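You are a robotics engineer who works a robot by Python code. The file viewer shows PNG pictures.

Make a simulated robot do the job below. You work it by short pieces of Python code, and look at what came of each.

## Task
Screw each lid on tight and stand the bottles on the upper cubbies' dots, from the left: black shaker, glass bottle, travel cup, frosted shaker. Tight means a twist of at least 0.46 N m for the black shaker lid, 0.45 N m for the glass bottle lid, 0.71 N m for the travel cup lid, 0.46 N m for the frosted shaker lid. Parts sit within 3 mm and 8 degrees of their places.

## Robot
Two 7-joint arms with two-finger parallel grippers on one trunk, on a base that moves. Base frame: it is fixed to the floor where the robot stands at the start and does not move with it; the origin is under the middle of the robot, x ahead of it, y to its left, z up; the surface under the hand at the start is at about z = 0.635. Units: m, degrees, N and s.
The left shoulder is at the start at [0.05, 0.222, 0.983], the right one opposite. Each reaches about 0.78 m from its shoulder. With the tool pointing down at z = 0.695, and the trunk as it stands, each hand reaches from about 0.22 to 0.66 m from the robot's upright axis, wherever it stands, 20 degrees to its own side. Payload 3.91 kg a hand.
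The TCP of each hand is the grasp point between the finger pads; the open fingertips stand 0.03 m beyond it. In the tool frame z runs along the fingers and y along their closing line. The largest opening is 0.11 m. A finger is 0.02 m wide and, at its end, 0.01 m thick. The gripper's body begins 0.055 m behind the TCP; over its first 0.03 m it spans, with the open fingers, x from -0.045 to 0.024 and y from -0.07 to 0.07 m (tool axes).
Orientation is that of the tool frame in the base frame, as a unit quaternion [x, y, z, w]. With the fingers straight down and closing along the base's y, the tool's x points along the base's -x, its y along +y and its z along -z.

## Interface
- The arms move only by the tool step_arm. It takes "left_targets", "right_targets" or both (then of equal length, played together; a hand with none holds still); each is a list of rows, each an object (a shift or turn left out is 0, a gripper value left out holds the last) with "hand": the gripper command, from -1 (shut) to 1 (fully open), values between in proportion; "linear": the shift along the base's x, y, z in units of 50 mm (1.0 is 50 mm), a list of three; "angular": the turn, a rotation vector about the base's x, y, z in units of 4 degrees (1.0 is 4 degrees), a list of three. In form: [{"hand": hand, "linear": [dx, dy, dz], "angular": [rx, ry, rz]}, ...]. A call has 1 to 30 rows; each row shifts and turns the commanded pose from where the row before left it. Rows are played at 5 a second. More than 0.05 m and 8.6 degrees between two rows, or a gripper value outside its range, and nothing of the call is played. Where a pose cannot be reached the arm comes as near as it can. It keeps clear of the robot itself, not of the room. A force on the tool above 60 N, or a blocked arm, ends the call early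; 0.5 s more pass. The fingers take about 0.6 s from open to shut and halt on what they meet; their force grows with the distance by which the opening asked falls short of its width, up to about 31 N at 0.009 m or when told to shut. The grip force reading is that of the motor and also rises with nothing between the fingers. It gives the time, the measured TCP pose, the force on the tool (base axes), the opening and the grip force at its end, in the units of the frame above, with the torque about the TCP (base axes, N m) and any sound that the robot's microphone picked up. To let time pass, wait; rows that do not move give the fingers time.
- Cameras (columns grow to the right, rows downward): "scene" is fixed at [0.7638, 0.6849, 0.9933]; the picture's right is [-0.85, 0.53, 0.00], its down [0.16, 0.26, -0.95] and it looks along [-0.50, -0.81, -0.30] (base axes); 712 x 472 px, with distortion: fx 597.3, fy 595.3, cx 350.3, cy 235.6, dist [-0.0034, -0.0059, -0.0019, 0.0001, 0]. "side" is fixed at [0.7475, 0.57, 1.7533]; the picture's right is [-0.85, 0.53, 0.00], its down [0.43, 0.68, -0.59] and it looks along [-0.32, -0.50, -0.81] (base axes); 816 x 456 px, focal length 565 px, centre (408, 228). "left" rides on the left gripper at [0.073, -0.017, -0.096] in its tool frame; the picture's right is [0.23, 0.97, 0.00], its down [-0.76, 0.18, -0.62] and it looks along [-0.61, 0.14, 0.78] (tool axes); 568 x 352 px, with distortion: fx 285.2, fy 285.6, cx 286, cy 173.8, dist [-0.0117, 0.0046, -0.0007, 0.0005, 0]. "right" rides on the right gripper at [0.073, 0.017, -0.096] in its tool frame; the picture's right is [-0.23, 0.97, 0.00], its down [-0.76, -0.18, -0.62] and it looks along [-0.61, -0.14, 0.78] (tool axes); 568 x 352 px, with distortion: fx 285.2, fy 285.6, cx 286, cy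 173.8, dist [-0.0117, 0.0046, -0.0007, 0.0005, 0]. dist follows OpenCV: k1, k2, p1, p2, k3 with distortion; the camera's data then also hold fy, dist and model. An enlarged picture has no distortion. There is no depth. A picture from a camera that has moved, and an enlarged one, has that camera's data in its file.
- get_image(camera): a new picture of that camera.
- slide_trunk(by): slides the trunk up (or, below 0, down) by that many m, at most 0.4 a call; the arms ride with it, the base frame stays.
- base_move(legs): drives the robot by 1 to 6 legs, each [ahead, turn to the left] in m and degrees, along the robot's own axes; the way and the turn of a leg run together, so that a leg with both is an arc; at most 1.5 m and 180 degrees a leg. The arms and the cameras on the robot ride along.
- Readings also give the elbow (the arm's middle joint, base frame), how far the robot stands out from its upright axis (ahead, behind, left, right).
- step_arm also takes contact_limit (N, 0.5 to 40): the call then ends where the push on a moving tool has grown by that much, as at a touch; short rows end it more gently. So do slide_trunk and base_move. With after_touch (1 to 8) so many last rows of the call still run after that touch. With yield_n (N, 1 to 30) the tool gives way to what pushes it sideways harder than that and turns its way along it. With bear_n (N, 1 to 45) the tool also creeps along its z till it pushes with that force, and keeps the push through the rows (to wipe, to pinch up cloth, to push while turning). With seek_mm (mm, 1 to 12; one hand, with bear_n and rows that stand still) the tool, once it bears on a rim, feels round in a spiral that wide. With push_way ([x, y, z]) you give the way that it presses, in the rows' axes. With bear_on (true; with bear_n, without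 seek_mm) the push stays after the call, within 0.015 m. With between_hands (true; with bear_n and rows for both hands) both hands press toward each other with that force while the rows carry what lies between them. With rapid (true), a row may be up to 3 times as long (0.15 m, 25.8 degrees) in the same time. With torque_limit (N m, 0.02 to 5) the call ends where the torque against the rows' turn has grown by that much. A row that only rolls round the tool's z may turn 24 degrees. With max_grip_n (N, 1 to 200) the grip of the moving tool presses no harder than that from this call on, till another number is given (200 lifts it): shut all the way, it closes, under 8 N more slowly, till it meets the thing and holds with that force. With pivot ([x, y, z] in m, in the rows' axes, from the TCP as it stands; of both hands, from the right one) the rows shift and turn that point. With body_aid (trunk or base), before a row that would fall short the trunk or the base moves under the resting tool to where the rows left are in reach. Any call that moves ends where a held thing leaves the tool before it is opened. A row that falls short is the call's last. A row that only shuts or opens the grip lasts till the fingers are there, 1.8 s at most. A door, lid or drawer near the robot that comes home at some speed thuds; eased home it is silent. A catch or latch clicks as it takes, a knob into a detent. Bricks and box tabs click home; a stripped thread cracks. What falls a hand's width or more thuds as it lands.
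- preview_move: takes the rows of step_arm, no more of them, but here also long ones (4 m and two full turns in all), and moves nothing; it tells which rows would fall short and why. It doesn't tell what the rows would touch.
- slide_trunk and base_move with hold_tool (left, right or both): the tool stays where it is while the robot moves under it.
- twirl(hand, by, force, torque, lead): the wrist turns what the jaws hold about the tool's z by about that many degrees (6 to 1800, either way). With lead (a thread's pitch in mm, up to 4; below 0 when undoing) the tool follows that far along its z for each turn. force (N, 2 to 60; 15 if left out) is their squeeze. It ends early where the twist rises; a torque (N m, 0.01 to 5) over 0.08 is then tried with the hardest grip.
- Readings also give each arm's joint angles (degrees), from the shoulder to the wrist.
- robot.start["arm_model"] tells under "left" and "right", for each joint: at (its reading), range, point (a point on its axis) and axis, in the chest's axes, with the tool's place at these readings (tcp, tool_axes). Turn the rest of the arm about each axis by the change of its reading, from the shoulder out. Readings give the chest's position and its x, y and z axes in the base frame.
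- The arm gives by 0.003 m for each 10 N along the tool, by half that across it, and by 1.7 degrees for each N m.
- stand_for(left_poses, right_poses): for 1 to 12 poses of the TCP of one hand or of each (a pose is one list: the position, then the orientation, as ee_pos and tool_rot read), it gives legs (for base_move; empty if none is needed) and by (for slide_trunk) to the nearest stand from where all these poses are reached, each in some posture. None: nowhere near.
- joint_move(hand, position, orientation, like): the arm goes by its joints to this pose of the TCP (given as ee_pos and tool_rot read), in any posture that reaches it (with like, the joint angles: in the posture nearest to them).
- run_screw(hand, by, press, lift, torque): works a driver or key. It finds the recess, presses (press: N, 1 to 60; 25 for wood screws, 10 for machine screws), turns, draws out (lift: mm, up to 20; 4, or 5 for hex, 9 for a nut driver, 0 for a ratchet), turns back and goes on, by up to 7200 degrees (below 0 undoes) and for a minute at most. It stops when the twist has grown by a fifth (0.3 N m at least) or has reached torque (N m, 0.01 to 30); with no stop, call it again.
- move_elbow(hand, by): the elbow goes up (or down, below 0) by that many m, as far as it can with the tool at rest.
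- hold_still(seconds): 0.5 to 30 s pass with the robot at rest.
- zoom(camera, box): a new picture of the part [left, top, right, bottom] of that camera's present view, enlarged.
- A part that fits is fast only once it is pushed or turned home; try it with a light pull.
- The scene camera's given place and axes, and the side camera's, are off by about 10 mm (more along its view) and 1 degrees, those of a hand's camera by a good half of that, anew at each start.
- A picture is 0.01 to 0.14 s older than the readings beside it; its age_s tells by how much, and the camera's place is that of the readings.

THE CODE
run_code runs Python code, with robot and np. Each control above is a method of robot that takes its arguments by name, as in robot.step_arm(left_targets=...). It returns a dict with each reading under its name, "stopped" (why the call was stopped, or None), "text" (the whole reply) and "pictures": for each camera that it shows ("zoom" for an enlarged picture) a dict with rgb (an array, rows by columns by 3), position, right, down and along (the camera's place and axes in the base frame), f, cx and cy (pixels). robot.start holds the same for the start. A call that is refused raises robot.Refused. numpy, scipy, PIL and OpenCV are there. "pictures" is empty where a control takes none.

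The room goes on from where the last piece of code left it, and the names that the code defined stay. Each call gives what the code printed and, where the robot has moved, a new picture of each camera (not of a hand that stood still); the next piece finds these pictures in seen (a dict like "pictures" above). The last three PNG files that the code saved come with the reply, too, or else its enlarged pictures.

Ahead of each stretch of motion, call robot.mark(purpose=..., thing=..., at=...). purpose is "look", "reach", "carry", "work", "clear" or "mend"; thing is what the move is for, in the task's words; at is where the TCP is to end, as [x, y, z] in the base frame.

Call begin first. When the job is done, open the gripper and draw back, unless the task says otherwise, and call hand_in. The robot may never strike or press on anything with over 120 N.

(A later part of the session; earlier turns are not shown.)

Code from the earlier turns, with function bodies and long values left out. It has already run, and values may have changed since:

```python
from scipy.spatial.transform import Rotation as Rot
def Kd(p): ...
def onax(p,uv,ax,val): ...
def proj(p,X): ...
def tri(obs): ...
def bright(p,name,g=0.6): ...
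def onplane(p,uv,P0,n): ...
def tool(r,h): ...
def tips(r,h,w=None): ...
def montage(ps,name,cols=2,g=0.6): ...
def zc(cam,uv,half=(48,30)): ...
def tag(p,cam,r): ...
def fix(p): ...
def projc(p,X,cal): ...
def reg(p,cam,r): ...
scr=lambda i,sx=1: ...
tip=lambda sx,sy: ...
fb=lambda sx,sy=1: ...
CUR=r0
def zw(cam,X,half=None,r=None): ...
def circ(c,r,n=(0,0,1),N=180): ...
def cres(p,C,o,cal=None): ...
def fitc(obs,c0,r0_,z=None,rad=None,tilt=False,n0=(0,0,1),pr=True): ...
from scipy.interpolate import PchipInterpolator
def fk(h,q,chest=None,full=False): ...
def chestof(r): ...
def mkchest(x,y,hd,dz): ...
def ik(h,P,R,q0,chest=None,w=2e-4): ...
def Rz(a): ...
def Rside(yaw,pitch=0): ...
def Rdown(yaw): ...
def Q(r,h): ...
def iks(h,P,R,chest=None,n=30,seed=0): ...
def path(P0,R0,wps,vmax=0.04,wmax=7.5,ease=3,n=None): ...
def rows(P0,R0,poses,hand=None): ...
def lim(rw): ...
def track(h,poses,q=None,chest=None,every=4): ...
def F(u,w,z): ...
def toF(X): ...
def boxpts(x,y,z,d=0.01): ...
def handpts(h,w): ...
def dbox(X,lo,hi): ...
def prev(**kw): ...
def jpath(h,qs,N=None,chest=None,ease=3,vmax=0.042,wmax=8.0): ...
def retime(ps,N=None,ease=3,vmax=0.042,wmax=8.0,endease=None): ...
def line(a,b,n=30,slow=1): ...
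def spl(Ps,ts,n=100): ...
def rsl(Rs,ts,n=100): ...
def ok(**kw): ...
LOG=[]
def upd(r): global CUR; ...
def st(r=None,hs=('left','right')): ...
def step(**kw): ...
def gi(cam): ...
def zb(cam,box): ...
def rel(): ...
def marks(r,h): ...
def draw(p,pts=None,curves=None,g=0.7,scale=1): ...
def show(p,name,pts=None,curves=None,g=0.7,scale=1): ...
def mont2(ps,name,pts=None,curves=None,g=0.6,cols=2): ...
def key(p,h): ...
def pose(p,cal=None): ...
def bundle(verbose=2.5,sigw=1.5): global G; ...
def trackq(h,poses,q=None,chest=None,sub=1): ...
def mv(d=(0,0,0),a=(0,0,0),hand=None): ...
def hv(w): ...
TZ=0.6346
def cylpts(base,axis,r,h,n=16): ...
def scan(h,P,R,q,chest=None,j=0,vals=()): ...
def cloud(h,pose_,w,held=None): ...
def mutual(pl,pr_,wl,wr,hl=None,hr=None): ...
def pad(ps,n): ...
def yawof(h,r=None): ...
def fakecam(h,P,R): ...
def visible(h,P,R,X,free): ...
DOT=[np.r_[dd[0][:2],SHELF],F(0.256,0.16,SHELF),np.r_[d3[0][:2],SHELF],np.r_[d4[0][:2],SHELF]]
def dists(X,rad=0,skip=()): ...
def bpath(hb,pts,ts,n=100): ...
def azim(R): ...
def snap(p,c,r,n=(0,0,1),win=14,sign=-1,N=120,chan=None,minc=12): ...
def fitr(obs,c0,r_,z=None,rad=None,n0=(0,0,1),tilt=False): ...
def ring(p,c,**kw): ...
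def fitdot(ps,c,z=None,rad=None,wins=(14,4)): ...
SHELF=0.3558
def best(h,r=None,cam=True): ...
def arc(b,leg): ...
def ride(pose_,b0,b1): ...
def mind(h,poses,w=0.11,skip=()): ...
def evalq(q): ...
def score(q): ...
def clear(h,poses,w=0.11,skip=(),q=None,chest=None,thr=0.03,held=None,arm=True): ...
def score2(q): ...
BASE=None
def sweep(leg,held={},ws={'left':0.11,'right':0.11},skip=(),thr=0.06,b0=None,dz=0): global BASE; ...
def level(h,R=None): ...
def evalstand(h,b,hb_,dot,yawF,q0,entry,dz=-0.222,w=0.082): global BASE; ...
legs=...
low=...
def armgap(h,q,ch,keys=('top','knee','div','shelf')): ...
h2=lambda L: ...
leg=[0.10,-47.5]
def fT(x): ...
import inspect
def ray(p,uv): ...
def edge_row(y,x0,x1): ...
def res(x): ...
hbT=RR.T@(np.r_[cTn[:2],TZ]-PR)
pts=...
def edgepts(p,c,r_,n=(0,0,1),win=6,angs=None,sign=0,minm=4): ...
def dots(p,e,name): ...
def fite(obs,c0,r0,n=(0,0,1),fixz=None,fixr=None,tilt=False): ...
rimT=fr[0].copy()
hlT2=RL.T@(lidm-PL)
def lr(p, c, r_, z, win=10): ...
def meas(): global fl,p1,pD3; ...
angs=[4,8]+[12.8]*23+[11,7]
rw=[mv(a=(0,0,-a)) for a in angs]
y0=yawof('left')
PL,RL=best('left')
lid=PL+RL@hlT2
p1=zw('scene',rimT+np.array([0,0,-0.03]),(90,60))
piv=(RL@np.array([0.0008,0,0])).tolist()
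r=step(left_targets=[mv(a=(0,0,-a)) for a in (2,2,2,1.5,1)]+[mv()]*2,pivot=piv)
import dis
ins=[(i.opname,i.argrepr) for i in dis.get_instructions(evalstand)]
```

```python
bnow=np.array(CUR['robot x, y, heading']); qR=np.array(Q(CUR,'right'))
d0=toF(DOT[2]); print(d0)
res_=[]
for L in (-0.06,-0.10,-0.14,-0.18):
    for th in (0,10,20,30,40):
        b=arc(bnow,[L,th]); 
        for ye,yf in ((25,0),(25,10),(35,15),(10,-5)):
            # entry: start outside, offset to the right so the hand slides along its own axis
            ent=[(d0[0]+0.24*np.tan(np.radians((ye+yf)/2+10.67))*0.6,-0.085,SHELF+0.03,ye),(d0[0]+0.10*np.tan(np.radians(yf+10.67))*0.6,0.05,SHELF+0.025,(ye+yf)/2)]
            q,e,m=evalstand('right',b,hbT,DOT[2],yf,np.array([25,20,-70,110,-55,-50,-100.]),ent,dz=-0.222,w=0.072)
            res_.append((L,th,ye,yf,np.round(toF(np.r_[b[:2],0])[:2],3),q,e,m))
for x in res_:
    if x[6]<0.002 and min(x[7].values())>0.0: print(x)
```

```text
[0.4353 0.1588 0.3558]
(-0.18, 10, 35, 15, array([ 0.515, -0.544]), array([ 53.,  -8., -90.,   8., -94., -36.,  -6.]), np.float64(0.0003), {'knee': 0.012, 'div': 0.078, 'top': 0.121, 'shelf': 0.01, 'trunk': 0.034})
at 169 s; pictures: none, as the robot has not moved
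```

```python
for x in res_:
    if x[2]==25 and x[3]==10 or x[2]==35: print(x[:4],x[4],x[5],float(x[6]),x[7])
```

```text
(-0.06, 0, 25, 10) [ 0.498 -0.425] [ 37.   5. -75.  58. -76. -40. -58.] 0.0 {'knee': -0.05, 'div': 0.07, 'top': 0.13, 'shelf': 0.01, 'trunk': -0.001}
(-0.06, 0, 35, 15) [ 0.498 -0.425] [ 40.   7. -80.  59. -77. -38. -52.] 0.0 {'knee': -0.05, 'div': 0.054, 'top': 0.121, 'shelf': 0.01, 'trunk': 0.019}
(-0.06, 10, 25, 10) [ 0.503 -0.425] [ 33.  16. -71.  69. -70. -46. -64.] 0.0 {'knee': -0.05, 'div': 0.054, 'top': 0.123, 'shelf': 0.01, 'trunk': -0.025}
(-0.06, 10, 35, 15) [ 0.503 -0.425] [ 36.  19. -76.  70. -71. -43. -59.] 0.0 {'knee': -0.05, 'div': 0.039, 'top': 0.112, 'shelf': 0.01, 'trunk': -0.014}
(-0.06, 20, 25, 10) [ 0.508 -0.424] [ 29.  26. -69.  79. -66. -54. -66.] 0.0 {'knee': -0.05, 'div': 0.037, 'top': 0.104, 'shelf': 0.01, 'trunk': -0.047}
(-0.06, 20, 35, 15) [ 0.508 -0.424] [ 32.  30. -73.  80. -67. -51. -61.] 0.0 {'knee': -0.047, 'div': 0.023, 'top': 0.089, 'shelf': 0.01, 'trunk': -0.039}
(-0.06, 30, 25, 10) [ 0.513 -0.422] [ 24.  37. -67.  87. -63. -62. -65.] 0.0 {'knee': -0.05, 'div': 0.015, 'top': 0.067, 'shelf': 0.01, 'trunk': -0.067}
(-0.06, 30, 35, 15) [ 0.513 -0.422] [ 27.  40. -71.  88. -64. -59. -60.] 0.0 {'knee': -0.023, 'div': 0.003, 'top': 0.049, 'shelf': 0.01, 'trunk': -0.06}
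(-0.06, 40, 25, 10) [ 0.518 -0.42 ] [ 18.  46. -65.  94. -60. -71. -62.] 0.0 {'knee': -0.034, 'div': -0.008, 'top': 0.022, 'shelf': 0.01, 'trunk': -0.086}
(-0.06, 40, 35, 15) [ 0.518 -0.42 ] [ 21.  50. -70.  94. -61. -69. -57.] 0.0 {'knee': 0.007, 'div': -0.019, 'top': -0.003, 'shelf': 0.01, 'trunk': -0.082}
(-0.1, 0, 25, 10) [ 0.498 -0.465] [ 42.  -1. -76.  44. -81. -37. -47.] 0.0 {'knee': -0.05, 'div': 0.083, 'top': 0.129, 'shelf': 0.01, 'trunk': 0.014}
(-0.1, 0, 35, 15) [ 0.498 -0.465] [ 45.   2. -82.  45. -82. -35. -40.] 0.0 {'knee': -0.042, 'div': 0.067, 'top': 0.121, 'shelf': 0.01, 'trunk': 0.036}
(-0.1, 10, 25, 10) [ 0.507 -0.464] [ 38.  12. -71.  58. -73. -42. -57.] 0.0 {'knee': -0.05, 'div': 0.068, 'top': 0.127, 'shelf': 0.01, 'trunk': -0.012}
(-0.1, 10, 35, 15) [ 0.507 -0.464] [ 40.  15. -75.  59. -75. -39. -51.] 0.0 {'knee': -0.041, 'div': 0.053, 'top': 0.117, 'shelf': 0.01, 'trunk': -0.0}
(-0.1, 20, 25, 10) [ 0.515 -0.463] [ 33.  23. -67.  70. -67. -49. -62.] 0.0 {'knee': -0.05, 'div': 0.052, 'top': 0.116, 'shelf': 0.01, 'trunk': -0.035}
(-0.1, 20, 35, 15) [ 0.515 -0.463] [ 36.  26. -72.  70. -69. -46. -56.] 0.0 {'knee': -0.03, 'div': 0.037, 'top': 0.104, 'shelf': 0.01, 'trunk': -0.029}
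(-0.1, 30, 25, 10) [ 0.524 -0.46 ] [ 28.  34. -65.  79. -63. -56. -63.] 0.0 {'knee': -0.046, 'div': 0.032, 'top': 0.089, 'shelf': 0.01, 'trunk': -0.056}
(-0.1, 30, 35, 15) [ 0.524 -0.46 ] [ 31.  37. -70.  80. -64. -54. -58.] 0.0 {'knee': -0.009, 'div': 0.02, 'top': 0.073, 'shelf': 0.01, 'trunk': -0.05}
(-0.1, 40, 25, 10) [ 0.532 -0.457] [ 22.  44. -63.  87. -59. -65. -61.] 0.0 {'knee': -0.026, 'div': 0.011, 'top': 0.046, 'shelf': 0.01, 'trunk': -0.074}
(-0.1, 40, 35, 15) [ 0.532 -0.457] [ 25.  48. -69.  87. -60. -63. -56.] 0.0 {'knee': 0.02, 'div': -0.002, 'top': 0.024, 'shelf': 0.01, 'trunk': -0.067}
(-0.14, 0, 25, 10) [ 0.499 -0.505] [ 50. -14. -84.  15. -92. -36. -21.] 0.0 {'knee': -0.036, 'div': 0.085, 'top': 0.125, 'shelf': 0.01, 'trunk': 0.03}
(-0.14, 0, 35, 15) [ 0.499 -0.505] [ 51. -11. -92.  17. -93. -35. -13.] 0.0 {'knee': -0.004, 'div': 0.077, 'top': 0.12, 'shelf': 0.01, 'trunk': 0.057}
(-0.14, 10, 25, 10) [ 0.511 -0.504] [ 43.   6. -72.  44. -79. -38. -46.] 0.0 {'knee': -0.049, 'div': 0.083, 'top': 0.127, 'shelf': 0.01, 'trunk': 0.003}
(-0.14, 10, 35, 15) [ 0.511 -0.504] [ 46.   9. -77.  44. -81. -36. -39.] 0.0 {'knee': -0.016, 'div': 0.067, 'top': 0.119, 'shelf': 0.01, 'trunk': 0.015}
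(-0.14, 20, 25, 10) [ 0.523 -0.502] [ 38.  19. -67.  58. -70. -44. -56.] 0.0 {'knee': -0.05, 'div': 0.066, 'top': 0.122, 'shelf': 0.01, 'trunk': -0.022}
(-0.14, 20, 35, 15) [ 0.523 -0.502] [ 40.  22. -71.  59. -72. -41. -50.] 0.0 {'knee': -0.009, 'div': 0.052, 'top': 0.113, 'shelf': 0.01, 'trunk': -0.017}
(-0.14, 30, 25, 10) [ 0.535 -0.498] [ 32.  30. -64.  69. -64. -51. -59.] 0.0 {'knee': -0.035, 'div': 0.049, 'top': 0.106, 'shelf': 0.01, 'trunk': -0.044}
(-0.14, 30, 35, 15) [ 0.535 -0.498] [ 34.  34. -69.  70. -66. -48. -54.] 0.0 {'knee': 0.009, 'div': 0.035, 'top': 0.093, 'shelf': 0.01, 'trunk': -0.041}
(-0.14, 40, 25, 10) [ 0.546 -0.493] [ 26.  41. -62.  79. -59. -59. -59.] 0.0 {'knee': -0.017, 'div': 0.027, 'top': 0.072, 'shelf': 0.01, 'trunk': -0.063}
(-0.14, 40, 35, 15) [ 0.546 -0.493] [ 29.  45. -67.  79. -60. -57. -53.] 0.0 {'knee': 0.033, 'div': 0.015, 'top': 0.053, 'shelf': 0.01, 'trunk': -0.059}
(-0.18, 0, 25, 10) [ 0.499 -0.545] [ 54. -16. -92.   8. -88. -30. -14.] 0.0229 {'knee': -0.006, 'div': 0.085, 'top': 0.121, 'shelf': 0.01, 'trunk': 0.049}
(-0.18, 0, 35, 15) [ 0.499 -0.545] [ 55. -15. -97.   8. -93. -30.  -4.] 0.0227 {'knee': 0.03, 'div': 0.084, 'top': 0.118, 'shelf': 0.01, 'trunk': 0.081}
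(-0.18, 10, 25, 10) [ 0.515 -0.544] [ 52.  -9. -85.   8. -89. -36. -16.] 0.0009 {'knee': -0.021, 'div': 0.085, 'top': 0.124, 'shelf': 0.01, 'trunk': 0.019}
(-0.18, 10, 35, 15) [ 0.515 -0.544] [ 53.  -8. -90.   8. -94. -36.  -6.] 0.0003 {'knee': 0.012, 'div': 0.078, 'top': 0.121, 'shelf': 0.01, 'trunk': 0.034}
(-0.18, 20, 25, 10) [ 0.53  -0.541] [ 44.  13. -68.  43. -76. -39. -45.] 0.0 {'knee': -0.038, 'div': 0.082, 'top': 0.125, 'shelf': 0.01, 'trunk': -0.009}
(-0.18, 20, 35, 15) [ 0.53  -0.541] [ 45.  16. -73.  43. -79. -37. -38.] 0.0 {'knee': 0.016, 'div': 0.066, 'top': 0.118, 'shelf': 0.01, 'trunk': -0.004}
(-0.18, 30, 25, 10) [ 0.545 -0.536] [ 37.  26. -63.  58. -67. -45. -54.] 0.0 {'knee': -0.02, 'div': 0.064, 'top': 0.117, 'shelf': 0.01, 'trunk': -0.033}
(-0.18, 30, 35, 15) [ 0.545 -0.536] [ 39.  29. -68.  58. -69. -43. -48.] 0.0 {'knee': 0.026, 'div': 0.05, 'top': 0.107, 'shelf': 0.01, 'trunk': -0.031}
(-0.18, 40, 25, 10) [ 0.559 -0.53 ] [ 30.  38. -61.  69. -60. -53. -56.] 0.0 {'knee': -0.003, 'div': 0.045, 'top': 0.095, 'shelf': 0.01, 'trunk': -0.053}
(-0.18, 40, 35, 15) [ 0.559 -0.53 ] [ 33.  41. -66.  69. -62. -51. -50.] 0.0 {'knee': 0.047, 'div': 0.033, 'top': 0.081, 'shelf': 0.01, 'trunk': -0.051}
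at 169 s; pictures: none, as the robot has not moved
```

```python
print(type(LOG),len(LOG))
for x in LOG:
    rr_=x if isinstance(x,dict) else x[-1] if isinstance(x[-1],dict) else x[0]
    try:
        if rr_['right_ee_pos'][2]<0.62 or 'robot x, y, heading' in rr_ and rr_['chest position'][2]<0.9:
            b=rr_['robot x, y, heading']; P,R=tool(rr_,'right')
            print(rr_['time'],np.round(toF(np.r_[b[:2],0])[:2],3),round(b[2]+10.67,1),round(rr_['chest position'][2],3),np.round(toF(P),3),round(azim(R)+10.67,1),np.round(Q(rr_,'right')),rr_['right_elbow'])
    except Exception as e: print('err',e); break
```

```text
<class 'list'> 52
47.5 [ 0.49  -0.496] 10.5 0.763 [ 0.707 -0.137  0.706] 44.1 [-26. 112.  48. 127. 118. -93.  37.] [-0.0625, -0.493, 0.8703]
50.2 [ 0.49  -0.496] 10.5 0.761 [ 0.706 -0.138  0.705] 81.0 [-26. 112.  48. 126. 118. -93.  37.] [-0.0631, -0.4925, 0.8694]
53.7 [ 0.49  -0.496] 10.5 0.764 [ 0.706 -0.138  0.705] 62.6 [-26. 112.  48. 127. 117. -93.  37.] [-0.0646, -0.4932, 0.8687]
55.4 [ 0.49  -0.496] 10.5 0.764 [ 0.706 -0.138  0.705] 81.0 [-26. 112.  48. 127. 117. -93.  37.] [-0.0646, -0.4932, 0.8687]
58.1 [ 0.49  -0.496] 10.5 0.763 [ 0.706 -0.138  0.705] 81.0 [-26. 112.  48. 127. 117. -93.  37.] [-0.0646, -0.4932, 0.8687]
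64.1 [ 0.49  -0.496] 10.5 0.764 [ 0.706 -0.138  0.705] 62.6 [-26. 112.  48. 127. 117. -93.  37.] [-0.0623, -0.4915, 0.8686]
114.5 [ 0.535 -0.458] 47.5 0.761 [ 0.24  -0.081  0.517] 15.7 [  47.   11.  -90.   92.  -39. -115.  -83.] [0.2181, -0.1035, 0.5583]
117.4 [ 0.535 -0.458] 47.5 0.761 [0.253 0.147 0.443] -7.3 [ 48.   3. -65.  34. -43. -86. -67.] [0.2005, -0.0646, 0.5693]
119.2 [ 0.535 -0.458] 47.5 0.761 [0.254 0.148 0.436] -7.3 [ 48.   1. -65.  30. -44. -84. -65.] [0.1974, -0.0553, 0.5716]
122.1 [ 0.535 -0.458] 47.5 0.761 [0.24  0.026 0.467] 2.6 [  40.    8.  -72.   68.  -46. -101.  -78.] [0.1935, -0.1045, 0.5408]
124.3 [ 0.535 -0.458] 47.5 0.761 [ 0.277 -0.106  0.597] 17.8 [  38.   13.  -77.  113.  -56. -115. -108.] [0.1982, -0.1286, 0.5341]
at 169 s; pictures: none, as the robot has not moved
```

```python
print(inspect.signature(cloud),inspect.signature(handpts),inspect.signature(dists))
hp=handpts('right',0.072) if len(inspect.signature(handpts).parameters)==2 else None
print({k:(np.shape(v),np.round(np.min(v,0),3),np.round(np.max(v,0),3)) for k,v in hp.items()} if hp else None)
print(' '.join(i.argrepr for i in dis.get_instructions(dists) if i.argrepr)[:1800])
print(fk('right',qR,None,True)[2] if True else '')
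```

```text
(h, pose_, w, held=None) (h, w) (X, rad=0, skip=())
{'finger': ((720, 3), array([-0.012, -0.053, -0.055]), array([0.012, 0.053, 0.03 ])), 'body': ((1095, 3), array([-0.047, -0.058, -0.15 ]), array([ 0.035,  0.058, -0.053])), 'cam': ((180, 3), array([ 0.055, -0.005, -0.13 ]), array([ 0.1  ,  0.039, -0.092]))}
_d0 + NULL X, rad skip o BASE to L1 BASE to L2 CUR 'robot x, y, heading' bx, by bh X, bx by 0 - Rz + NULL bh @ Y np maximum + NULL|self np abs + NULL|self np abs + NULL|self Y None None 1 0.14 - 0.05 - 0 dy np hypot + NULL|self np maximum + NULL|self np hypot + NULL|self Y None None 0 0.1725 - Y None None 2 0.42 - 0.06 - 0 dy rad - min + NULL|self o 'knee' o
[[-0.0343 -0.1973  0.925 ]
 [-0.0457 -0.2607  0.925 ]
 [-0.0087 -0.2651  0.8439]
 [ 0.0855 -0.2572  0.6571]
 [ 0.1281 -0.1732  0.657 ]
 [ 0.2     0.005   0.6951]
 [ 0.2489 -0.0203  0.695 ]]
at 169 s; pictures: none, as the robot has not moved
```

```python
import itertools,time
PR,RR=best('right'); PL,RL=best('left')
tagaz=np.degrees(np.arctan2(RL[1,0],RL[0,0]))-azim(RR); print('tag rel hand',tagaz)
def heldcup(hb,taga=None,H=0.188):
    X=[cylpts(hb,np.array([1.,0,0]),0.036,0.07),cylpts(hb+np.array([0.07,0,0]),np.array([1.,0,0]),0.041,0.075),cylpts(hb+np.array([0.146,0,0]),np.array([1.,0,0]),0.046,H-0.146)]
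    if taga is not None:
        a=np.radians(taga); dv=np.array([0,-np.sin(a),np.cos(a)])
        X.append(np.array([hb+np.array([z,0,0])+dv*rr for z in (0.088,0.12,0.152) for rr in (0.05,0.065,0.076)]))
    return np.vstack(X)
heldT=heldcup(hbT,tagaz)
HP={}
def gaps_(h,poses,q,b,dz,w,held,skip=()):
    global BASE
    ch=mkchest(*b,dz); BASE=b
    key=(h,round(w,3))
    if key not in HP:
        hp=handpts(h,w); HP[key]=np.vstack([hp['finger'][::6],hp['body'][::5],hp['cam'][::4]])
    m={}; em=0; qs=[]
    try:
        for P,R in poses:
            q,e,a=ik(h,P,R,q,ch); em=max(em,e+a*0.001); qs.append(q)
            pts=fk(h,q,ch,True)[2]
            parts={'hand':(P+HP[key]@R.T,0),'fore':(np.linspace(pts[3],pts[5],8),0.05),'up':(np.linspace(pts[1],pts[3],6),0.06)}
            if held is not None: parts['held']=(P+held@R.T,0)
            for k,(X,rad) in parts.items():
                for o,d in dists(X,rad,skip).items():
                    if (k,o)==('held','shelf'): continue
                    m[(k,o)]=min(m.get((k,o),9),d)
            Y=(np.vstack([parts['fore'][0],parts['up'][0][3:]])-np.r_[b[:2],0])@Rz(b[2])
            dd=np.sqrt(np.maximum(Y[:,0]-0.07,0)**2+np.maximum(np.abs(Y[:,1])-0.14,0)**2)-0.055
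            m[('arm','trunk')]=min(m.get(('arm','trunk'),9),dd.min())
    finally: BASE=None
    return np.array(qs),em,m
def brief(m,thr=0.04): return [(k[0],k[1],round(float(v),3)) for k,v in sorted(m.items(),key=lambda kv:kv[1]) if v<thr]
def entry(dF,yo,yf,zo,wo=-0.09,k=0.5):
    uo=dF[0]+(dF[1]-wo)*np.tan(np.radians((yo+yf)/2))*k
    return [(uo,wo,SHELF+zo,yo-10.67),(dF[0]+(uo-dF[0])*0.42,0.055,SHELF+zo*0.75,(yo*0.45+yf*0.55)-10.67),(dF[0],dF[1],SHELF+0.007,yf-10.67)]
t0=time.time(); res_=[]
for L,th in itertools.product((-0.10,-0.13,-0.16),(15,25,35,45)):
    b=arc(bnow,[L,th])
    for yo,yf,k in ((45,25,0.0),(45,25,0.5),(55,30,0.3),(35,20,0.5),(35,10,0.0),(55,15,0.0)):
        ps=bpath(hbT,entry(d0,yo,yf,0.05,k=k),[0,0.55,1],7)
        qs,e,m=gaps_('right',ps,np.array([25,20,-70,110,-55,-50,-100.]),b,-0.222,0.072,heldT)
        mm=min(v for kk,v in m.items() if kk[1]!='shelf')
        res_.append((round(mm,3),L,th,yo,yf,k,round(e,4),np.round(qs[0]),np.round(qs[-1]),brief(m,0.03)))
print(time.time()-t0)
for x in sorted(res_,key=lambda x:-x[0])[:14]: print(x)
```

```text
tag rel hand 33.33505979576573
41.54946756362915
(np.float64(0.014), -0.16, 45, 45, 25, 0.5, np.float64(0.0), array([  3.,  70., -79., 125., -81., -80., -56.]), array([ 27.,  49., -65.,  80., -57., -59., -53.]), [('fore', 'div', 0.014), ('held', 'div', 0.017), ('hand', 'shelf', 0.02), ('fore', 'shelf', 0.021), ('held', 'top', 0.023), ('hand', 'knee', 0.025)])
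(np.float64(0.013), -0.16, 25, 55, 30, 0.3, np.float64(0.0), array([ 21.,  62., -79., 116., -88., -45., -47.]), array([ 40.,  28., -71.,  61., -74., -38., -45.]), [('held', 'div', 0.013), ('fore', 'shelf', 0.019), ('fore', 'knee', 0.019), ('hand', 'shelf', 0.02), ('hand', 'knee', 0.021), ('held', 'top', 0.023)])
(np.float64(0.011), -0.16, 35, 55, 30, 0.3, np.float64(0.0), array([ 13.,  68., -79., 120., -86., -57., -49.]), array([ 34.,  40., -68.,  72., -67., -46., -49.]), [('hand', 'knee', 0.011), ('held', 'div', 0.013), ('fore', 'shelf', 0.019), ('hand', 'shelf', 0.02), ('fore', 'div', 0.023), ('held', 'top', 0.023)])
(np.float64(0.008), -0.16, 15, 55, 30, 0.3, np.float64(0.0), array([ 30.,  55., -83., 111., -91., -36., -43.]), array([ 47.,  15., -78.,  46., -83., -34., -33.]), [('fore', 'knee', 0.008), ('held', 'div', 0.013), ('fore', 'shelf', 0.019), ('hand', 'shelf', 0.02), ('held', 'top', 0.023)])
(np.float64(0.006), -0.13, 25, 55, 30, 0.3, np.float64(0.0), array([ 18.,  63., -81., 119., -89., -48., -50.]), array([ 37.,  32., -71.,  69., -71., -42., -50.]), [('hand', 'knee', 0.006), ('fore', 'knee', 0.01), ('held', 'div', 0.013), ('fore', 'shelf', 0.019), ('hand', 'shelf', 0.02), ('held', 'top', 0.023), ('fore', 'div', 0.028)])
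(np.float64(0.006), -0.16, 45, 55, 30, 0.3, np.float64(0.0), array([  7.,  73., -81., 123., -86., -71., -50.]), array([ 28.,  52., -68.,  80., -61., -55., -48.]), [('fore', 'div', 0.006), ('held', 'div', 0.013), ('fore', 'shelf', 0.019), ('hand', 'shelf', 0.02), ('held', 'top', 0.023), ('up', 'top', 0.026), ('hand', 'knee', 0.03)])
(np.float64(0.006), -0.16, 45, 55, 15, 0.0, np.float64(0.0), array([  9.,  62., -73., 121., -78., -63., -60.]), array([ 25.,  43., -59.,  79., -53., -66., -62.]), [('fore', 'knee', 0.006), ('held', 'div', 0.008), ('hand', 'knee', 0.015), ('hand', 'shelf', 0.02), ('held', 'top', 0.023), ('fore', 'shelf', 0.026)])
(np.float64(0.004), -0.16, 25, 45, 25, 0.5, np.float64(0.0), array([ 14.,  61., -75., 119., -81., -53., -57.]), array([ 39.,  26., -67.,  61., -70., -41., -52.]), [('fore', 'knee', 0.004), ('hand', 'knee', 0.007), ('held', 'div', 0.017), ('hand', 'shelf', 0.02), ('fore', 'shelf', 0.021), ('held', 'top', 0.023)])
(np.float64(0.001), -0.16, 35, 45, 25, 0.5, np.float64(0.0), array([  8.,  66., -76., 122., -81., -66., -57.]), array([ 33.,  38., -66.,  72., -63., -50., -55.]), [('hand', 'knee', 0.001), ('held', 'div', 0.017), ('hand', 'shelf', 0.02), ('fore', 'knee', 0.021), ('fore', 'shelf', 0.021), ('held', 'top', 0.023)])
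(np.float64(0.0), -0.1, 25, 55, 30, 0.3, np.float64(0.0), array([ 15.,  64., -83., 122., -91., -52., -53.]), array([ 34.,  35., -71.,  77., -68., -46., -55.]), [('hand', 'knee', 0.0), ('fore', 'knee', 0.002), ('held', 'div', 0.013), ('fore', 'div', 0.018), ('fore', 'shelf', 0.019), ('hand', 'shelf', 0.02), ('held', 'top', 0.023)])
(np.float64(0.0), -0.1, 35, 45, 25, 0.5, np.float64(0.0), array([  3.,  65., -82., 126., -87., -74., -60.]), array([ 27.,  43., -68.,  85., -61., -58., -59.]), [('hand', 'knee', 0.0), ('fore', 'knee', 0.006), ('fore', 'div', 0.01), ('held', 'div', 0.017), ('hand', 'shelf', 0.02), ('fore', 'shelf', 0.021), ('held', 'top', 0.023)])
(np.float64(0.0), -0.1, 35, 55, 30, 0.3, np.float64(0.0), array([  8.,  68., -84., 125., -91., -65., -54.]), array([ 28.,  46., -70.,  85., -64., -54., -54.]), [('hand', 'knee', 0.0), ('fore', 'div', 0.002), ('held', 'div', 0.013), ('fore', 'shelf', 0.019), ('hand', 'shelf', 0.02), ('held', 'top', 0.023), ('fore', 'knee', 0.023), ('up', 'top', 0.029)])
(np.float64(0.0), -0.13, 35, 45, 25, 0.5, np.float64(0.0), array([  6.,  66., -79., 124., -84., -70., -59.]), array([ 30.,  41., -67.,  79., -61., -54., -57.]), [('hand', 'knee', 0.0), ('fore', 'knee', 0.012), ('held', 'div', 0.017), ('hand', 'shelf', 0.02), ('fore', 'shelf', 0.021), ('held', 'top', 0.023), ('fore', 'div', 0.023)])
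(np.float64(0.0), -0.13, 35, 55, 30, 0.3, np.float64(0.0), array([ 11.,  68., -81., 122., -88., -61., -51.]), array([ 31.,  43., -69.,  79., -65., -50., -52.]), [('hand', 'knee', 0.0), ('fore', 'div', 0.012), ('held', 'div', 0.013), ('fore', 'shelf', 0.019), ('hand', 'shelf', 0.02), ('held', 'top', 0.023)])
at 169 s; pictures: none, as the robot has not moved
```

```python
def entry2(dF,uo,yo,yf,zo,wo):
    return [(uo,wo,SHELF+zo,yo-10.67),(dF[0]+(uo-dF[0])*0.5,0.05,SHELF+zo*0.8,(yo*0.5+yf*0.5)-10.67),(dF[0],dF[1],SHELF+0.007,yf-10.67)]
t0=time.time(); res_=[]
for L,th in itertools.product((-0.13,-0.16),(10,18,26)):
    b=arc(bnow,[L,th])
    for uo,yo,yf in ((0.53,50,20),(0.56,50,20),(0.59,50,20),(0.56,60,22),(0.59,40,20),(0.53,62,22)):
        ps=bpath(hbT,entry2(d0,uo,yo,yf,0.045,-0.07),[0,0.55,1],7)
        qs,e,m=gaps_('right',ps,np.array([25,40,-70,110,-75,-50,-60.]),b,-0.222,0.072,heldT)
        mm=min(v for kk,v in m.items() if kk[1]!='shelf' and kk[0]!='held')
        res_.append((round(float(mm),3),L,th,uo,yo,yf,round(float(e),4),np.round(qs[0]),np.round(qs[-1]),brief(m,0.04)))
for x in sorted(res_,key=lambda x:-x[0])[:12]: print(x)
```

```text
(0.031, -0.13, 10, 0.59, 50, 20, 0.0, array([  28.,   64.,  -84.,  111., -103.,  -39.,  -29.]), array([ 43.,   9., -74.,  50., -72., -41., -52.]), [('hand', 'shelf', 0.02), ('held', 'div', 0.02), ('fore', 'shelf', 0.024), ('held', 'top', 0.027), ('hand', 'div', 0.031), ('fore', 'knee', 0.035), ('hand', 'knee', 0.039)])
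(0.031, -0.13, 10, 0.56, 60, 22, 0.0, array([  40.,   61.,  -94.,  107., -114.,  -37.,  -16.]), array([ 45.,  10., -77.,  51., -72., -40., -50.]), [('held', 'div', 0.019), ('hand', 'shelf', 0.02), ('fore', 'shelf', 0.023), ('held', 'top', 0.027), ('hand', 'div', 0.031)])
(0.031, -0.13, 10, 0.53, 62, 22, 0.0, array([  42.,   57.,  -95.,  106., -111.,  -35.,  -18.]), array([ 45.,  10., -78.,  51., -71., -40., -49.]), [('held', 'div', 0.019), ('hand', 'shelf', 0.02), ('fore', 'shelf', 0.023), ('held', 'top', 0.027), ('hand', 'div', 0.031)])
(0.031, -0.13, 18, 0.56, 60, 22, 0.0, array([  29.,   68.,  -87.,  111., -109.,  -42.,  -22.]), array([ 40.,  20., -72.,  61., -67., -44., -56.]), [('held', 'div', 0.019), ('hand', 'shelf', 0.02), ('fore', 'shelf', 0.023), ('held', 'top', 0.027), ('hand', 'div', 0.031), ('hand', 'knee', 0.034)])
(0.031, -0.13, 18, 0.53, 62, 22, 0.0, array([  31.,   64.,  -87.,  110., -107.,  -38.,  -25.]), array([ 40.,  20., -73.,  61., -67., -45., -56.]), [('held', 'div', 0.019), ('hand', 'shelf', 0.02), ('fore', 'shelf', 0.023), ('held', 'top', 0.027), ('hand', 'div', 0.031), ('hand', 'knee', 0.036)])
(0.031, -0.13, 26, 0.59, 50, 20, 0.0, array([ 13.,  75., -82., 118., -96., -58., -37.]), array([ 36.,  28., -69.,  70., -61., -52., -60.]), [('hand', 'shelf', 0.02), ('held', 'div', 0.02), ('fore', 'shelf', 0.024), ('held', 'top', 0.027), ('hand', 'div', 0.031), ('hand', 'knee', 0.039), ('fore', 'knee', 0.04)])
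(0.031, -0.13, 26, 0.56, 60, 22, 0.0, array([  19.,   74.,  -83.,  115., -105.,  -50.,  -28.]), array([ 36.,  29., -69.,  70., -63., -50., -59.]), [('held', 'div', 0.019), ('hand', 'shelf', 0.02), ('fore', 'shelf', 0.023), ('held', 'top', 0.027), ('hand', 'div', 0.031), ('hand', 'knee', 0.038)])
(0.031, -0.16, 10, 0.56, 50, 20, 0.0, array([ 32.,  58., -83., 107., -98., -35., -32.]), array([ 48.,   3., -76.,  36., -77., -38., -41.]), [('hand', 'shelf', 0.02), ('held', 'div', 0.02), ('fore', 'shelf', 0.024), ('held', 'top', 0.027), ('hand', 'div', 0.031), ('fore', 'knee', 0.038)])
(0.031, -0.16, 10, 0.59, 50, 20, 0.0, array([  32.,   62.,  -85.,  107., -104.,  -37.,  -25.]), array([ 48.,   3., -76.,  36., -77., -38., -41.]), [('hand', 'shelf', 0.02), ('held', 'div', 0.02), ('fore', 'shelf', 0.024), ('held', 'top', 0.027), ('hand', 'div', 0.031)])
(0.031, -0.16, 10, 0.56, 60, 22, 0.0, array([  45.,   59.,  -96.,  102., -114.,  -37.,  -11.]), array([ 49.,   4., -79.,  37., -77., -37., -38.]), [('held', 'div', 0.019), ('hand', 'shelf', 0.02), ('fore', 'shelf', 0.023), ('held', 'top', 0.027), ('hand', 'div', 0.031)])
(0.031, -0.16, 10, 0.53, 62, 22, 0.0, array([  47.,   54.,  -98.,  101., -112.,  -35.,  -13.]), array([ 49.,   4., -80.,  37., -76., -38., -38.]), [('held', 'div', 0.019), ('hand', 'shelf', 0.02), ('fore', 'shelf', 0.023), ('held', 'top', 0.027), ('hand', 'div', 0.031)])
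(0.031, -0.16, 18, 0.56, 50, 20, 0.0, array([ 23.,  64., -79., 111., -94., -42., -37.]), array([ 43.,  15., -71.,  50., -70., -42., -52.]), [('hand', 'shelf', 0.02), ('held', 'div', 0.02), ('fore', 'shelf', 0.024), ('held', 'top', 0.027), ('hand', 'div', 0.031)])
at 169 s; pictures: none, as the robot has not moved
```

```python
legT=[-0.145,10]; bP=arc(bnow,legT); print('stand',bP,toF(np.r_[bP[:2],0]))
entT=entry2(d0,0.565,54,20,0.045,-0.072)
ps=bpath(hbT,entT,[0,0.55,1],9)
qs,e,m=gaps_('right',ps,np.array([25,40,-70,110,-75,-50,-60.]),bP,-0.222,0.072,heldT); print(np.round(qs[[0,4,8]]),e,brief(m))
def pq(p): return list(map(float,p[0]))+list(map(float,Rot.from_matrix(p[1]).as_quat()))
loc=[ride(p,bP,bnow) for p in ps]
s=robot.stand_for(right_poses=[pq(p) for p in loc]); print(s['text'][:400] if s else s)
# first move, in the present base
Po,Ro=loc[0]; cupo=Po+Ro@hbT; fo=toF(cupo); print('out pose now',fo,azim(Ro))
PR0=np.array([0.3685,-0.0822,0.6937]); RR0=Rside(-24.7); f0=toF(PR0+RR0@hbT)
ptsR=[(f0[0],f0[1],f0[2],-24.7),(f0[0]+0.006,f0[1],f0[2]+0.03,-18),(f0[0]+0.05,f0[1]-0.008,f0[2]+0.06,5),(fo[0]-0.01,fo[1],TZ+0.066,azim(Ro))]
psR=bpath(hbT,ptsR,[0,0.2,0.55,1])
pr_=[(PR0,RR0)]*5+retime(psR,N=11)
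PL,RL=best('left'); yl=yawof('left'); print('left yaw',yl)
parkL=np.array([0.395,0.03,0.905])
psL=list(zip(spl([PL,PL+[0,0,0.05],PL+np.array([0.004,0.035,0.085]),parkL],[0,0.3,0.6,1]),[Rdown(yl+a) for a in np.interp(np.linspace(0,1,100),[0,0.28,1],[0,3,85])]))
pl=[(PL,RL)]+retime(psL,N=15,ease=1)
for a,b in zip(pl,pr_): print(np.round(a[0],3),round(np.degrees(np.arctan2(-a[1][1,0],-a[1][0,0]))),np.round(b[0],3),round(azim(b[1])))
mutual(pl,pr_,0.11,0.072,None,heldT)
clear('right',pr_,w=0.072,held=heldT)
rl,rr=rows(PL,RL,pl,1),rows(PR0,RR0,pr_)
print(lim(rl),lim(rr),ok(left_targets=rl,right_targets=rr))
```

```text
stand [-0.197  -0.0202  0.1   ] [ 0.5115 -0.5092  0.    ]
[[  34.   60.  -87.  108. -105.  -36.  -25.]
 [  37.   40.  -78.   91.  -78.  -34.  -49.]
 [  45.    6.  -75.   44.  -74.  -39.  -48.]] 1.3497337580498688e-07 [('hand', 'shelf', 0.02), ('held', 'div', 0.02), ('fore', 'shelf', 0.024), ('held', 'top', 0.027), ('hand', 'div', 0.031)]
legs: [[0.0, 60.0]]
by: -0.1
out pose now [0.6256 0.0561 0.4008] 33.33
left yaw -173.92641353600493
[ 0.38  -0.087  0.814] -174 [ 0.368 -0.082  0.694] -25
[ 0.38  -0.087  0.84 ] -172 [ 0.368 -0.082  0.694] -25
[ 0.38  -0.087  0.864] -169 [ 0.368 -0.082  0.694] -25
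[ 0.38  -0.086  0.872] -162 [ 0.368 -0.082  0.694] -25
[ 0.381 -0.081  0.88 ] -156 [ 0.368 -0.082  0.694] -25
[ 0.381 -0.073  0.887] -150 [ 0.368 -0.083  0.703] -23
[ 0.382 -0.065  0.893] -144 [ 0.367 -0.088  0.72 ] -19
[ 0.383 -0.056  0.898] -137 [ 0.364 -0.098  0.734] -13
[ 0.384 -0.048  0.9  ] -131 [ 0.359 -0.111  0.744] -6
[ 0.386 -0.039  0.901] -125 [ 0.353 -0.126  0.751] 1
[ 0.387 -0.029  0.902] -119 [ 0.349 -0.143  0.755] 8
[ 0.388 -0.018  0.903] -113 [ 0.344 -0.163  0.757] 14
[ 0.39  -0.007  0.904] -106 [ 0.338 -0.186  0.759] 21
[0.392 0.006 0.905] -100 [ 0.333 -0.21   0.76 ] 27
[0.393 0.019 0.905] -94 [ 0.33  -0.226  0.76 ] 32
[0.395 0.03  0.905] -89 [ 0.329 -0.234  0.76 ] 33
mutual [0.01  0.01  0.015 0.021 0.028 0.026 0.015 0.005 0.008 0.028 0.039 0.066 0.101 0.14  0.163 0.175]
right clear: [('held', 'top', 0.0, 0), ('body', 'top', 0.012, 0), ('held', 'lidA', 0.019, 12)]
(16, np.float64(0.0261), np.float64(6.22)) (16, np.float64(0.0245), np.float64(6.8)) every row is in reach
at 169 s; pictures: scene, side
```

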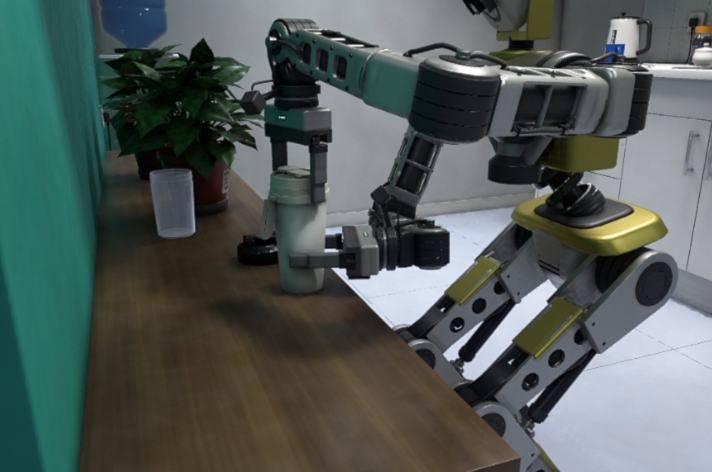

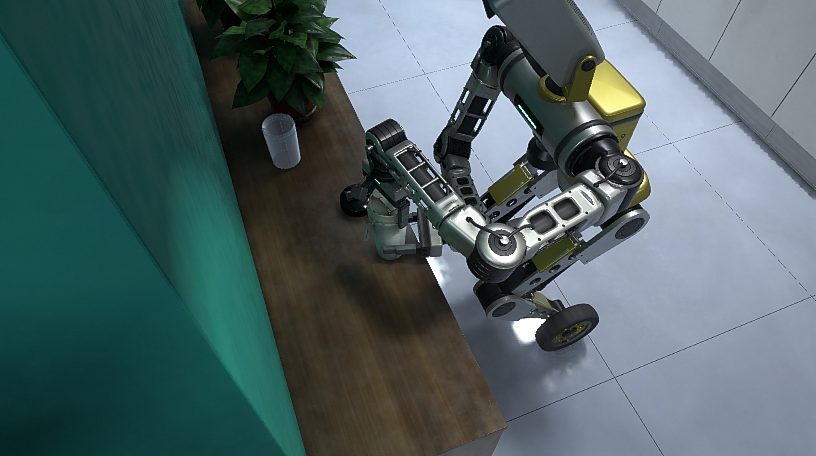

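```python
for i,p in enumerate(loc):
    s=robot.stand_for(right_poses=[pq(p)]); print(i,np.round(p[0],3),round(azim(p[1])),s['text'].replace('\n',' ') if s else s)
def longrow(P0,R0,p):
    return [{'linear':((p[0]-P0)/0.05).tolist(),'angular':(np.degrees(Rot.from_matrix(p[1]@R0.T).as_rotvec())/4).tolist()}]
for i in (0,4,8):
    print(i,ok(right_targets=longrow(PR0,RR0,loc[i])))
```

```text
0 [ 0.327 -0.244  0.461] 33 legs: [] by: -0.1
1 [ 0.356 -0.24   0.46 ] 30 legs: [] by: -0.1
2 [ 0.386 -0.236  0.458] 26 legs: [] by: -0.1
3 [ 0.417 -0.231  0.456] 22 legs: [] by: -0.1
4 [ 0.449 -0.225  0.453] 18 legs: [[0.0, 15.0]] by: -0.1
5 [ 0.482 -0.219  0.449] 14 legs: [[0.0, 15.0]] by: -0.1
6 [ 0.516 -0.212  0.442] 9 legs: [[0.0, 30.0]] by: -0.1
7 [ 0.551 -0.205  0.433] 4 legs: [[0.0, 30.0]] by: -0.1
8 [ 0.586 -0.197  0.423] -1 legs: [[0.0, 60.0]] by: -0.1
0 right hand would fall short: row 1 (row 1: the arm would meet the robot's body; short by 0.144 m and 29.0 degrees; another posture of the arm reaches the last pose; with body_aid the robot looks for a place from which the rows are in reach)
4 every row is in reach
8 right hand would fall short: row 1 (row 1: the arm is stretched; short by 0.102 m and 7.0 degrees; the last pose is in reach with the trunk moved by -0.15 m; with body_aid the robot looks for a place from which the rows are in reach)
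at 169 s; pictures: scene, side
```

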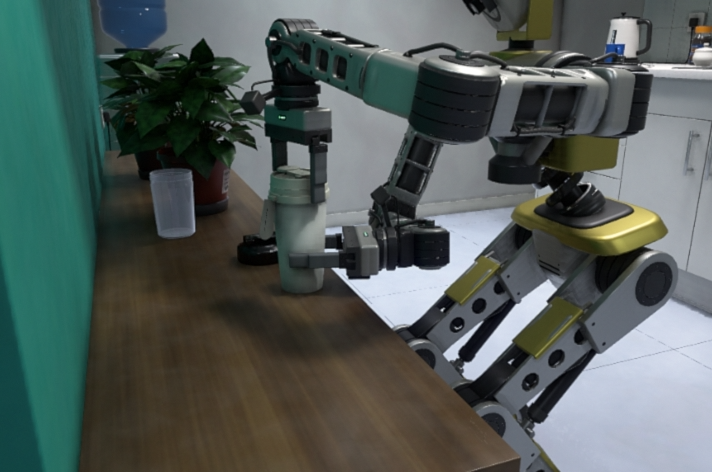

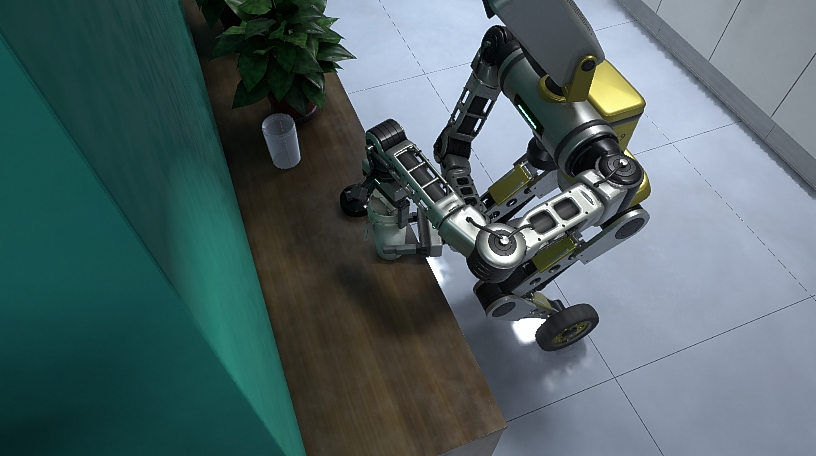

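```python
legT=[-0.14,15]; bP=arc(bnow,legT); print('stand',bP,toF(np.r_[bP[:2],0]))
entT=entry2(d0,0.565,54,20,0.045,-0.072)
ps=bpath(hbT,entT,[0,0.55,1],9)
qs,e,m=gaps_('right',ps,np.array([25,40,-70,110,-75,-50,-60.]),bP,-0.222,0.072,heldT); print(np.round(qs[[0,4,8]]),e,brief(m,0.05))
loc=[ride(p,bP,bnow) for p in ps]
Po,Ro=loc[0]; cupo=Po+Ro@hbT; fo=toF(cupo); print('out pose now',fo,azim(Ro))
ptsR=[(f0[0],f0[1],f0[2],-24.7),(f0[0]+0.006,f0[1],f0[2]+0.032,-19),(f0[0]+0.05,f0[1]-0.010,f0[2]+0.061,2),(fo[0]-0.01,fo[1],TZ+0.066,azim(Ro))]
psR=bpath(hbT,ptsR,[0,0.2,0.55,1])
pr_=[(PR0,RR0)]*5+retime(psR,N=11)
n=16; tt=np.arange(1,n+1)
Pk=np.array([PL,PL+[0,0,0.002],PL+[0,0,0.025],PL+[0,0,0.055],PL+[0.003,0.025,0.085],PL+[0.009,0.075,0.097],parkL+[0,-0.008,0.005],parkL+[0,0,0.005]]); tk=[0,1,2,3,4.5,7,11,16]
Pl=PchipInterpolator(tk,Pk)(tt); al=np.interp(tt,[0,1,3,4,14,15,16],[0,2,3,8,86,92,95])
pl=[(p,Rdown(yl+a)) for p,a in zip(Pl,al)]
mutual(pl,pr_,0.11,0.072,None,heldT)
clear('right',pr_,w=0.072,held=heldT)
rl,rr=rows(PL,RL,pl,1),rows(PR0,RR0,pr_)
print(lim(rl),lim(rr),ok(left_targets=rl,right_targets=rr))
print(np.round(trackq('right',pr_)[-1]))
```

```text
stand [-0.1922 -0.0268  5.1   ] [ 0.517  -0.5032  0.    ]
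[[  27.   65.  -84.  111. -103.  -40.  -29.]
 [  32.   45.  -76.   96.  -76.  -38.  -51.]
 [  42.   14.  -72.   54.  -69.  -43.  -54.]] 1.1055846412095542e-07 [('hand', 'shelf', 0.02), ('held', 'div', 0.02), ('fore', 'shelf', 0.024), ('held', 'top', 0.027), ('hand', 'div', 0.031), ('hand', 'knee', 0.039), ('fore', 'knee', 0.04)]
out pose now [0.6549 0.039  0.4008] 28.33
mutual [0.01  0.01  0.019 0.04  0.051 0.048 0.031 0.03  0.056 0.074 0.098 0.128 0.156 0.181 0.193 0.196]
right clear: [('held', 'top', 0.0, 0), ('body', 'top', 0.012, 0), ('held', 'lidA', 0.019, 11)]
(16, np.float64(0.03), np.float64(7.8)) (16, np.float64(0.0323), np.float64(6.46)) every row is in reach
[ 23.  76. -61. 135. -70. -26. -54.   0.   0.]
at 169 s; pictures: scene, side
```

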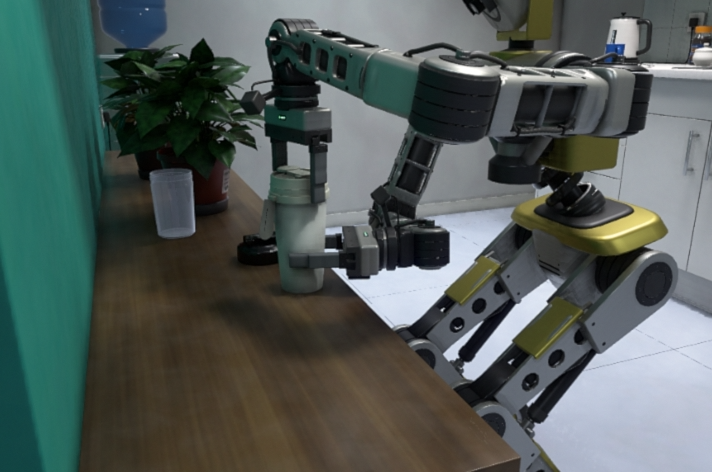

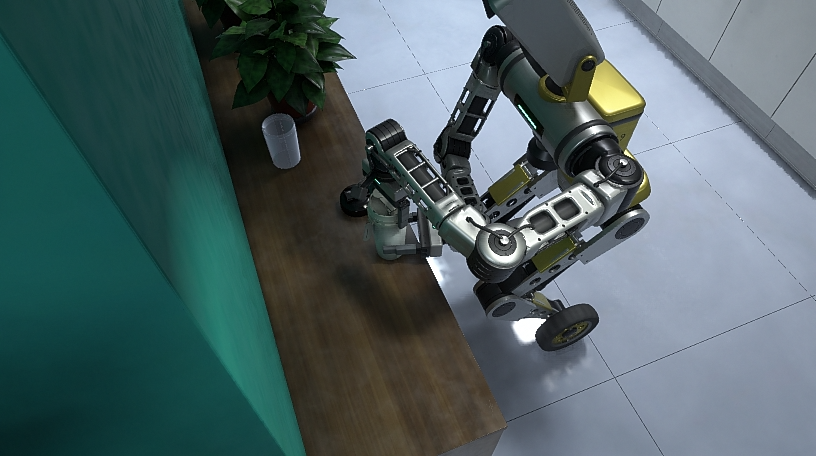

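```python
pl[0]=(PL,RL)
rl=rows(PL,RL,pl,1); rl[0]={'hand':1}
robot.mark(purpose='carry',thing='travel cup',at=pr_[-1][0].tolist())
r=step(left_targets=rl,right_targets=rr)
PR,RR=best('right'); print(toF(PR+RR@hbT),azim(RR))
sweep(legT,held={'right':heldT},ws={'left':0.11,'right':0.072})
```

```text
t 172.4 stopped None base [-0.0527, -0.0326, -9.9] chest [-0.0561, -0.0342, 0.9225]
left [0.3956 0.0309 0.9083] z [ 0.003  0.    -1.   ] x [-0.165  0.986 -0.   ] w 0.11 g 0.1 F [0.6, -0.1, -0.6] T [-0.01, -0.04, 0.04] q [116.2, 35.4, -92.1, 94.2, 112.4, -101.3, -9.7] el [0.2865, 0.2924, 1.0342]
right [ 0.3065 -0.2584  0.7598] z [0.887 0.463 0.003] x [-0.002 -0.002  1.   ] w 0.072 g 31.2 F [-0.4, 0.2, -3.3] T [-0.04, 0.04, 0.0] q [19.7, 74.9, -57.2, 135.1, -67.9, -25.8, -56.4] el [-0.0557, -0.5431, 0.8386]
  * left joints allow a turn about the tool's z of [160.0, -200.0]
  * right joints allow a turn about the tool's z of [360.0, -120.0]
[0.6448 0.0401 0.6997] 27.527828865817632
left []
right [('held', 'lidA', 0.02, 0.1)]
knee gap 0.128 end [-0.1922 -0.0268  5.1   ]
at 172 s; pictures: scene, right, left, side
```

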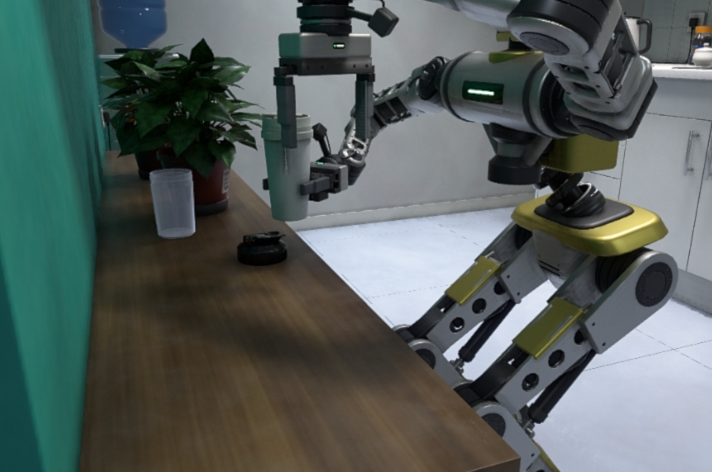

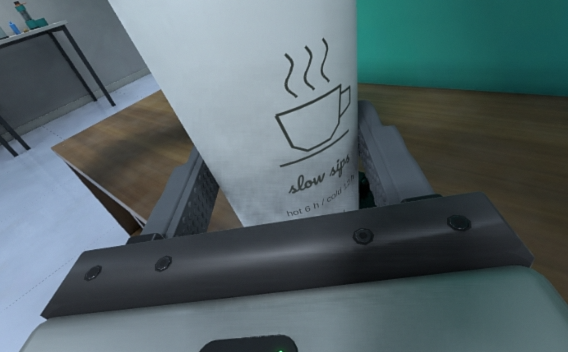

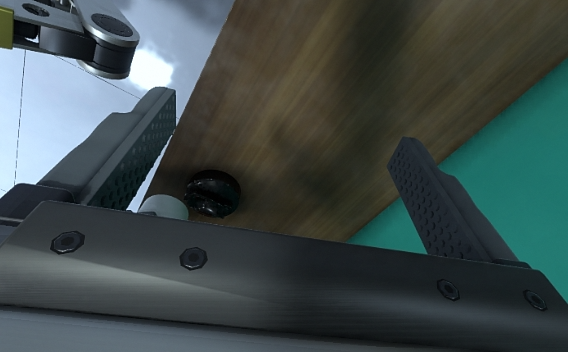

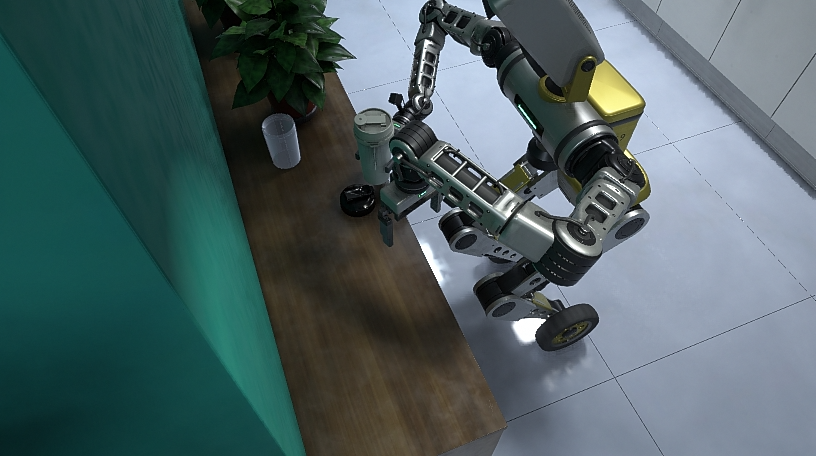

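```python
Pend=ride((PR,RR),bnow,bP)[0]
robot.mark(purpose='carry',thing='travel cup',at=Pend.tolist())
r=robot.base_move(legs=[legT]); upd(r); st()
bcur=np.array(CUR['robot x, y, heading']); PR,RR=best('right'); PL,RL=best('left')
print('base',toF(np.r_[bcur[:2],0]),bcur[2]+10.67,'cup',toF(PR+RR@hbT),azim(RR)+10.67)
qR=np.array(Q(CUR,'right')); qL=np.array(Q(CUR,'left'))
dz0=CUR['chest position'][2]-0.9845
for dd_ in (0.04,0.08,0.12,0.162):
    for h,P,R,q,w_,hd in (('right',PR,RR,qR,0.072,heldT),('left',PL,RL,qL,0.11,None)):
        qs,e,m=gaps_(h,[(P-[0,0,dd_],R)],q,bcur,dz0-dd_,w_,hd); print(dd_,h,brief(m,0.06))
print(CUR['trunk travel left (down, up)'])
```

```text
t 174.1 stopped None base [-0.1927, -0.0254, 4.9] chest [-0.1958, -0.0272, 0.9234]
left [0.2236 0.1525 0.9092] z [-0.005  0.003 -1.   ] x [-0.416  0.909  0.005] w 0.11 g 0.0 F [-0.1, 0.8, -0.1] T [-0.02, 0.03, -0.02] q [116.2, 35.1, -92.1, 93.7, 112.5, -101.6, -9.9] el [0.0488, 0.375, 1.0359]
right [ 0.2158 -0.1488  0.7624] z [0.736 0.677 0.001] x [ 0.001 -0.003  1.   ] w 0.072 g 31.0 F [0.3, -0.1, -2.8] T [-0.05, 0.03, -0.01] q [19.9, 74.9, -57.2, 135.2, -67.0, -25.7, -57.0] el [-0.0561, -0.5233, 0.8413]
base [ 0.5157 -0.504   0.    ] 15.57 cup [ 0.5512 -0.0734  0.7011] 53.356371906069
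0.04 right [('held', 'top', 0.046)]
0.04 left []
0.08 right [('held', 'top', 0.038), ('hand', 'top', 0.049)]
0.08 left []
0.12 right [('hand', 'top', 0.027), ('held', 'top', 0.036)]
0.12 left []
0.162 right [('hand', 'top', 0.028), ('held', 'top', 0.033)]
0.162 left []
[-0.165, 0.317]
at 174 s; pictures: scene, right, left, side
```

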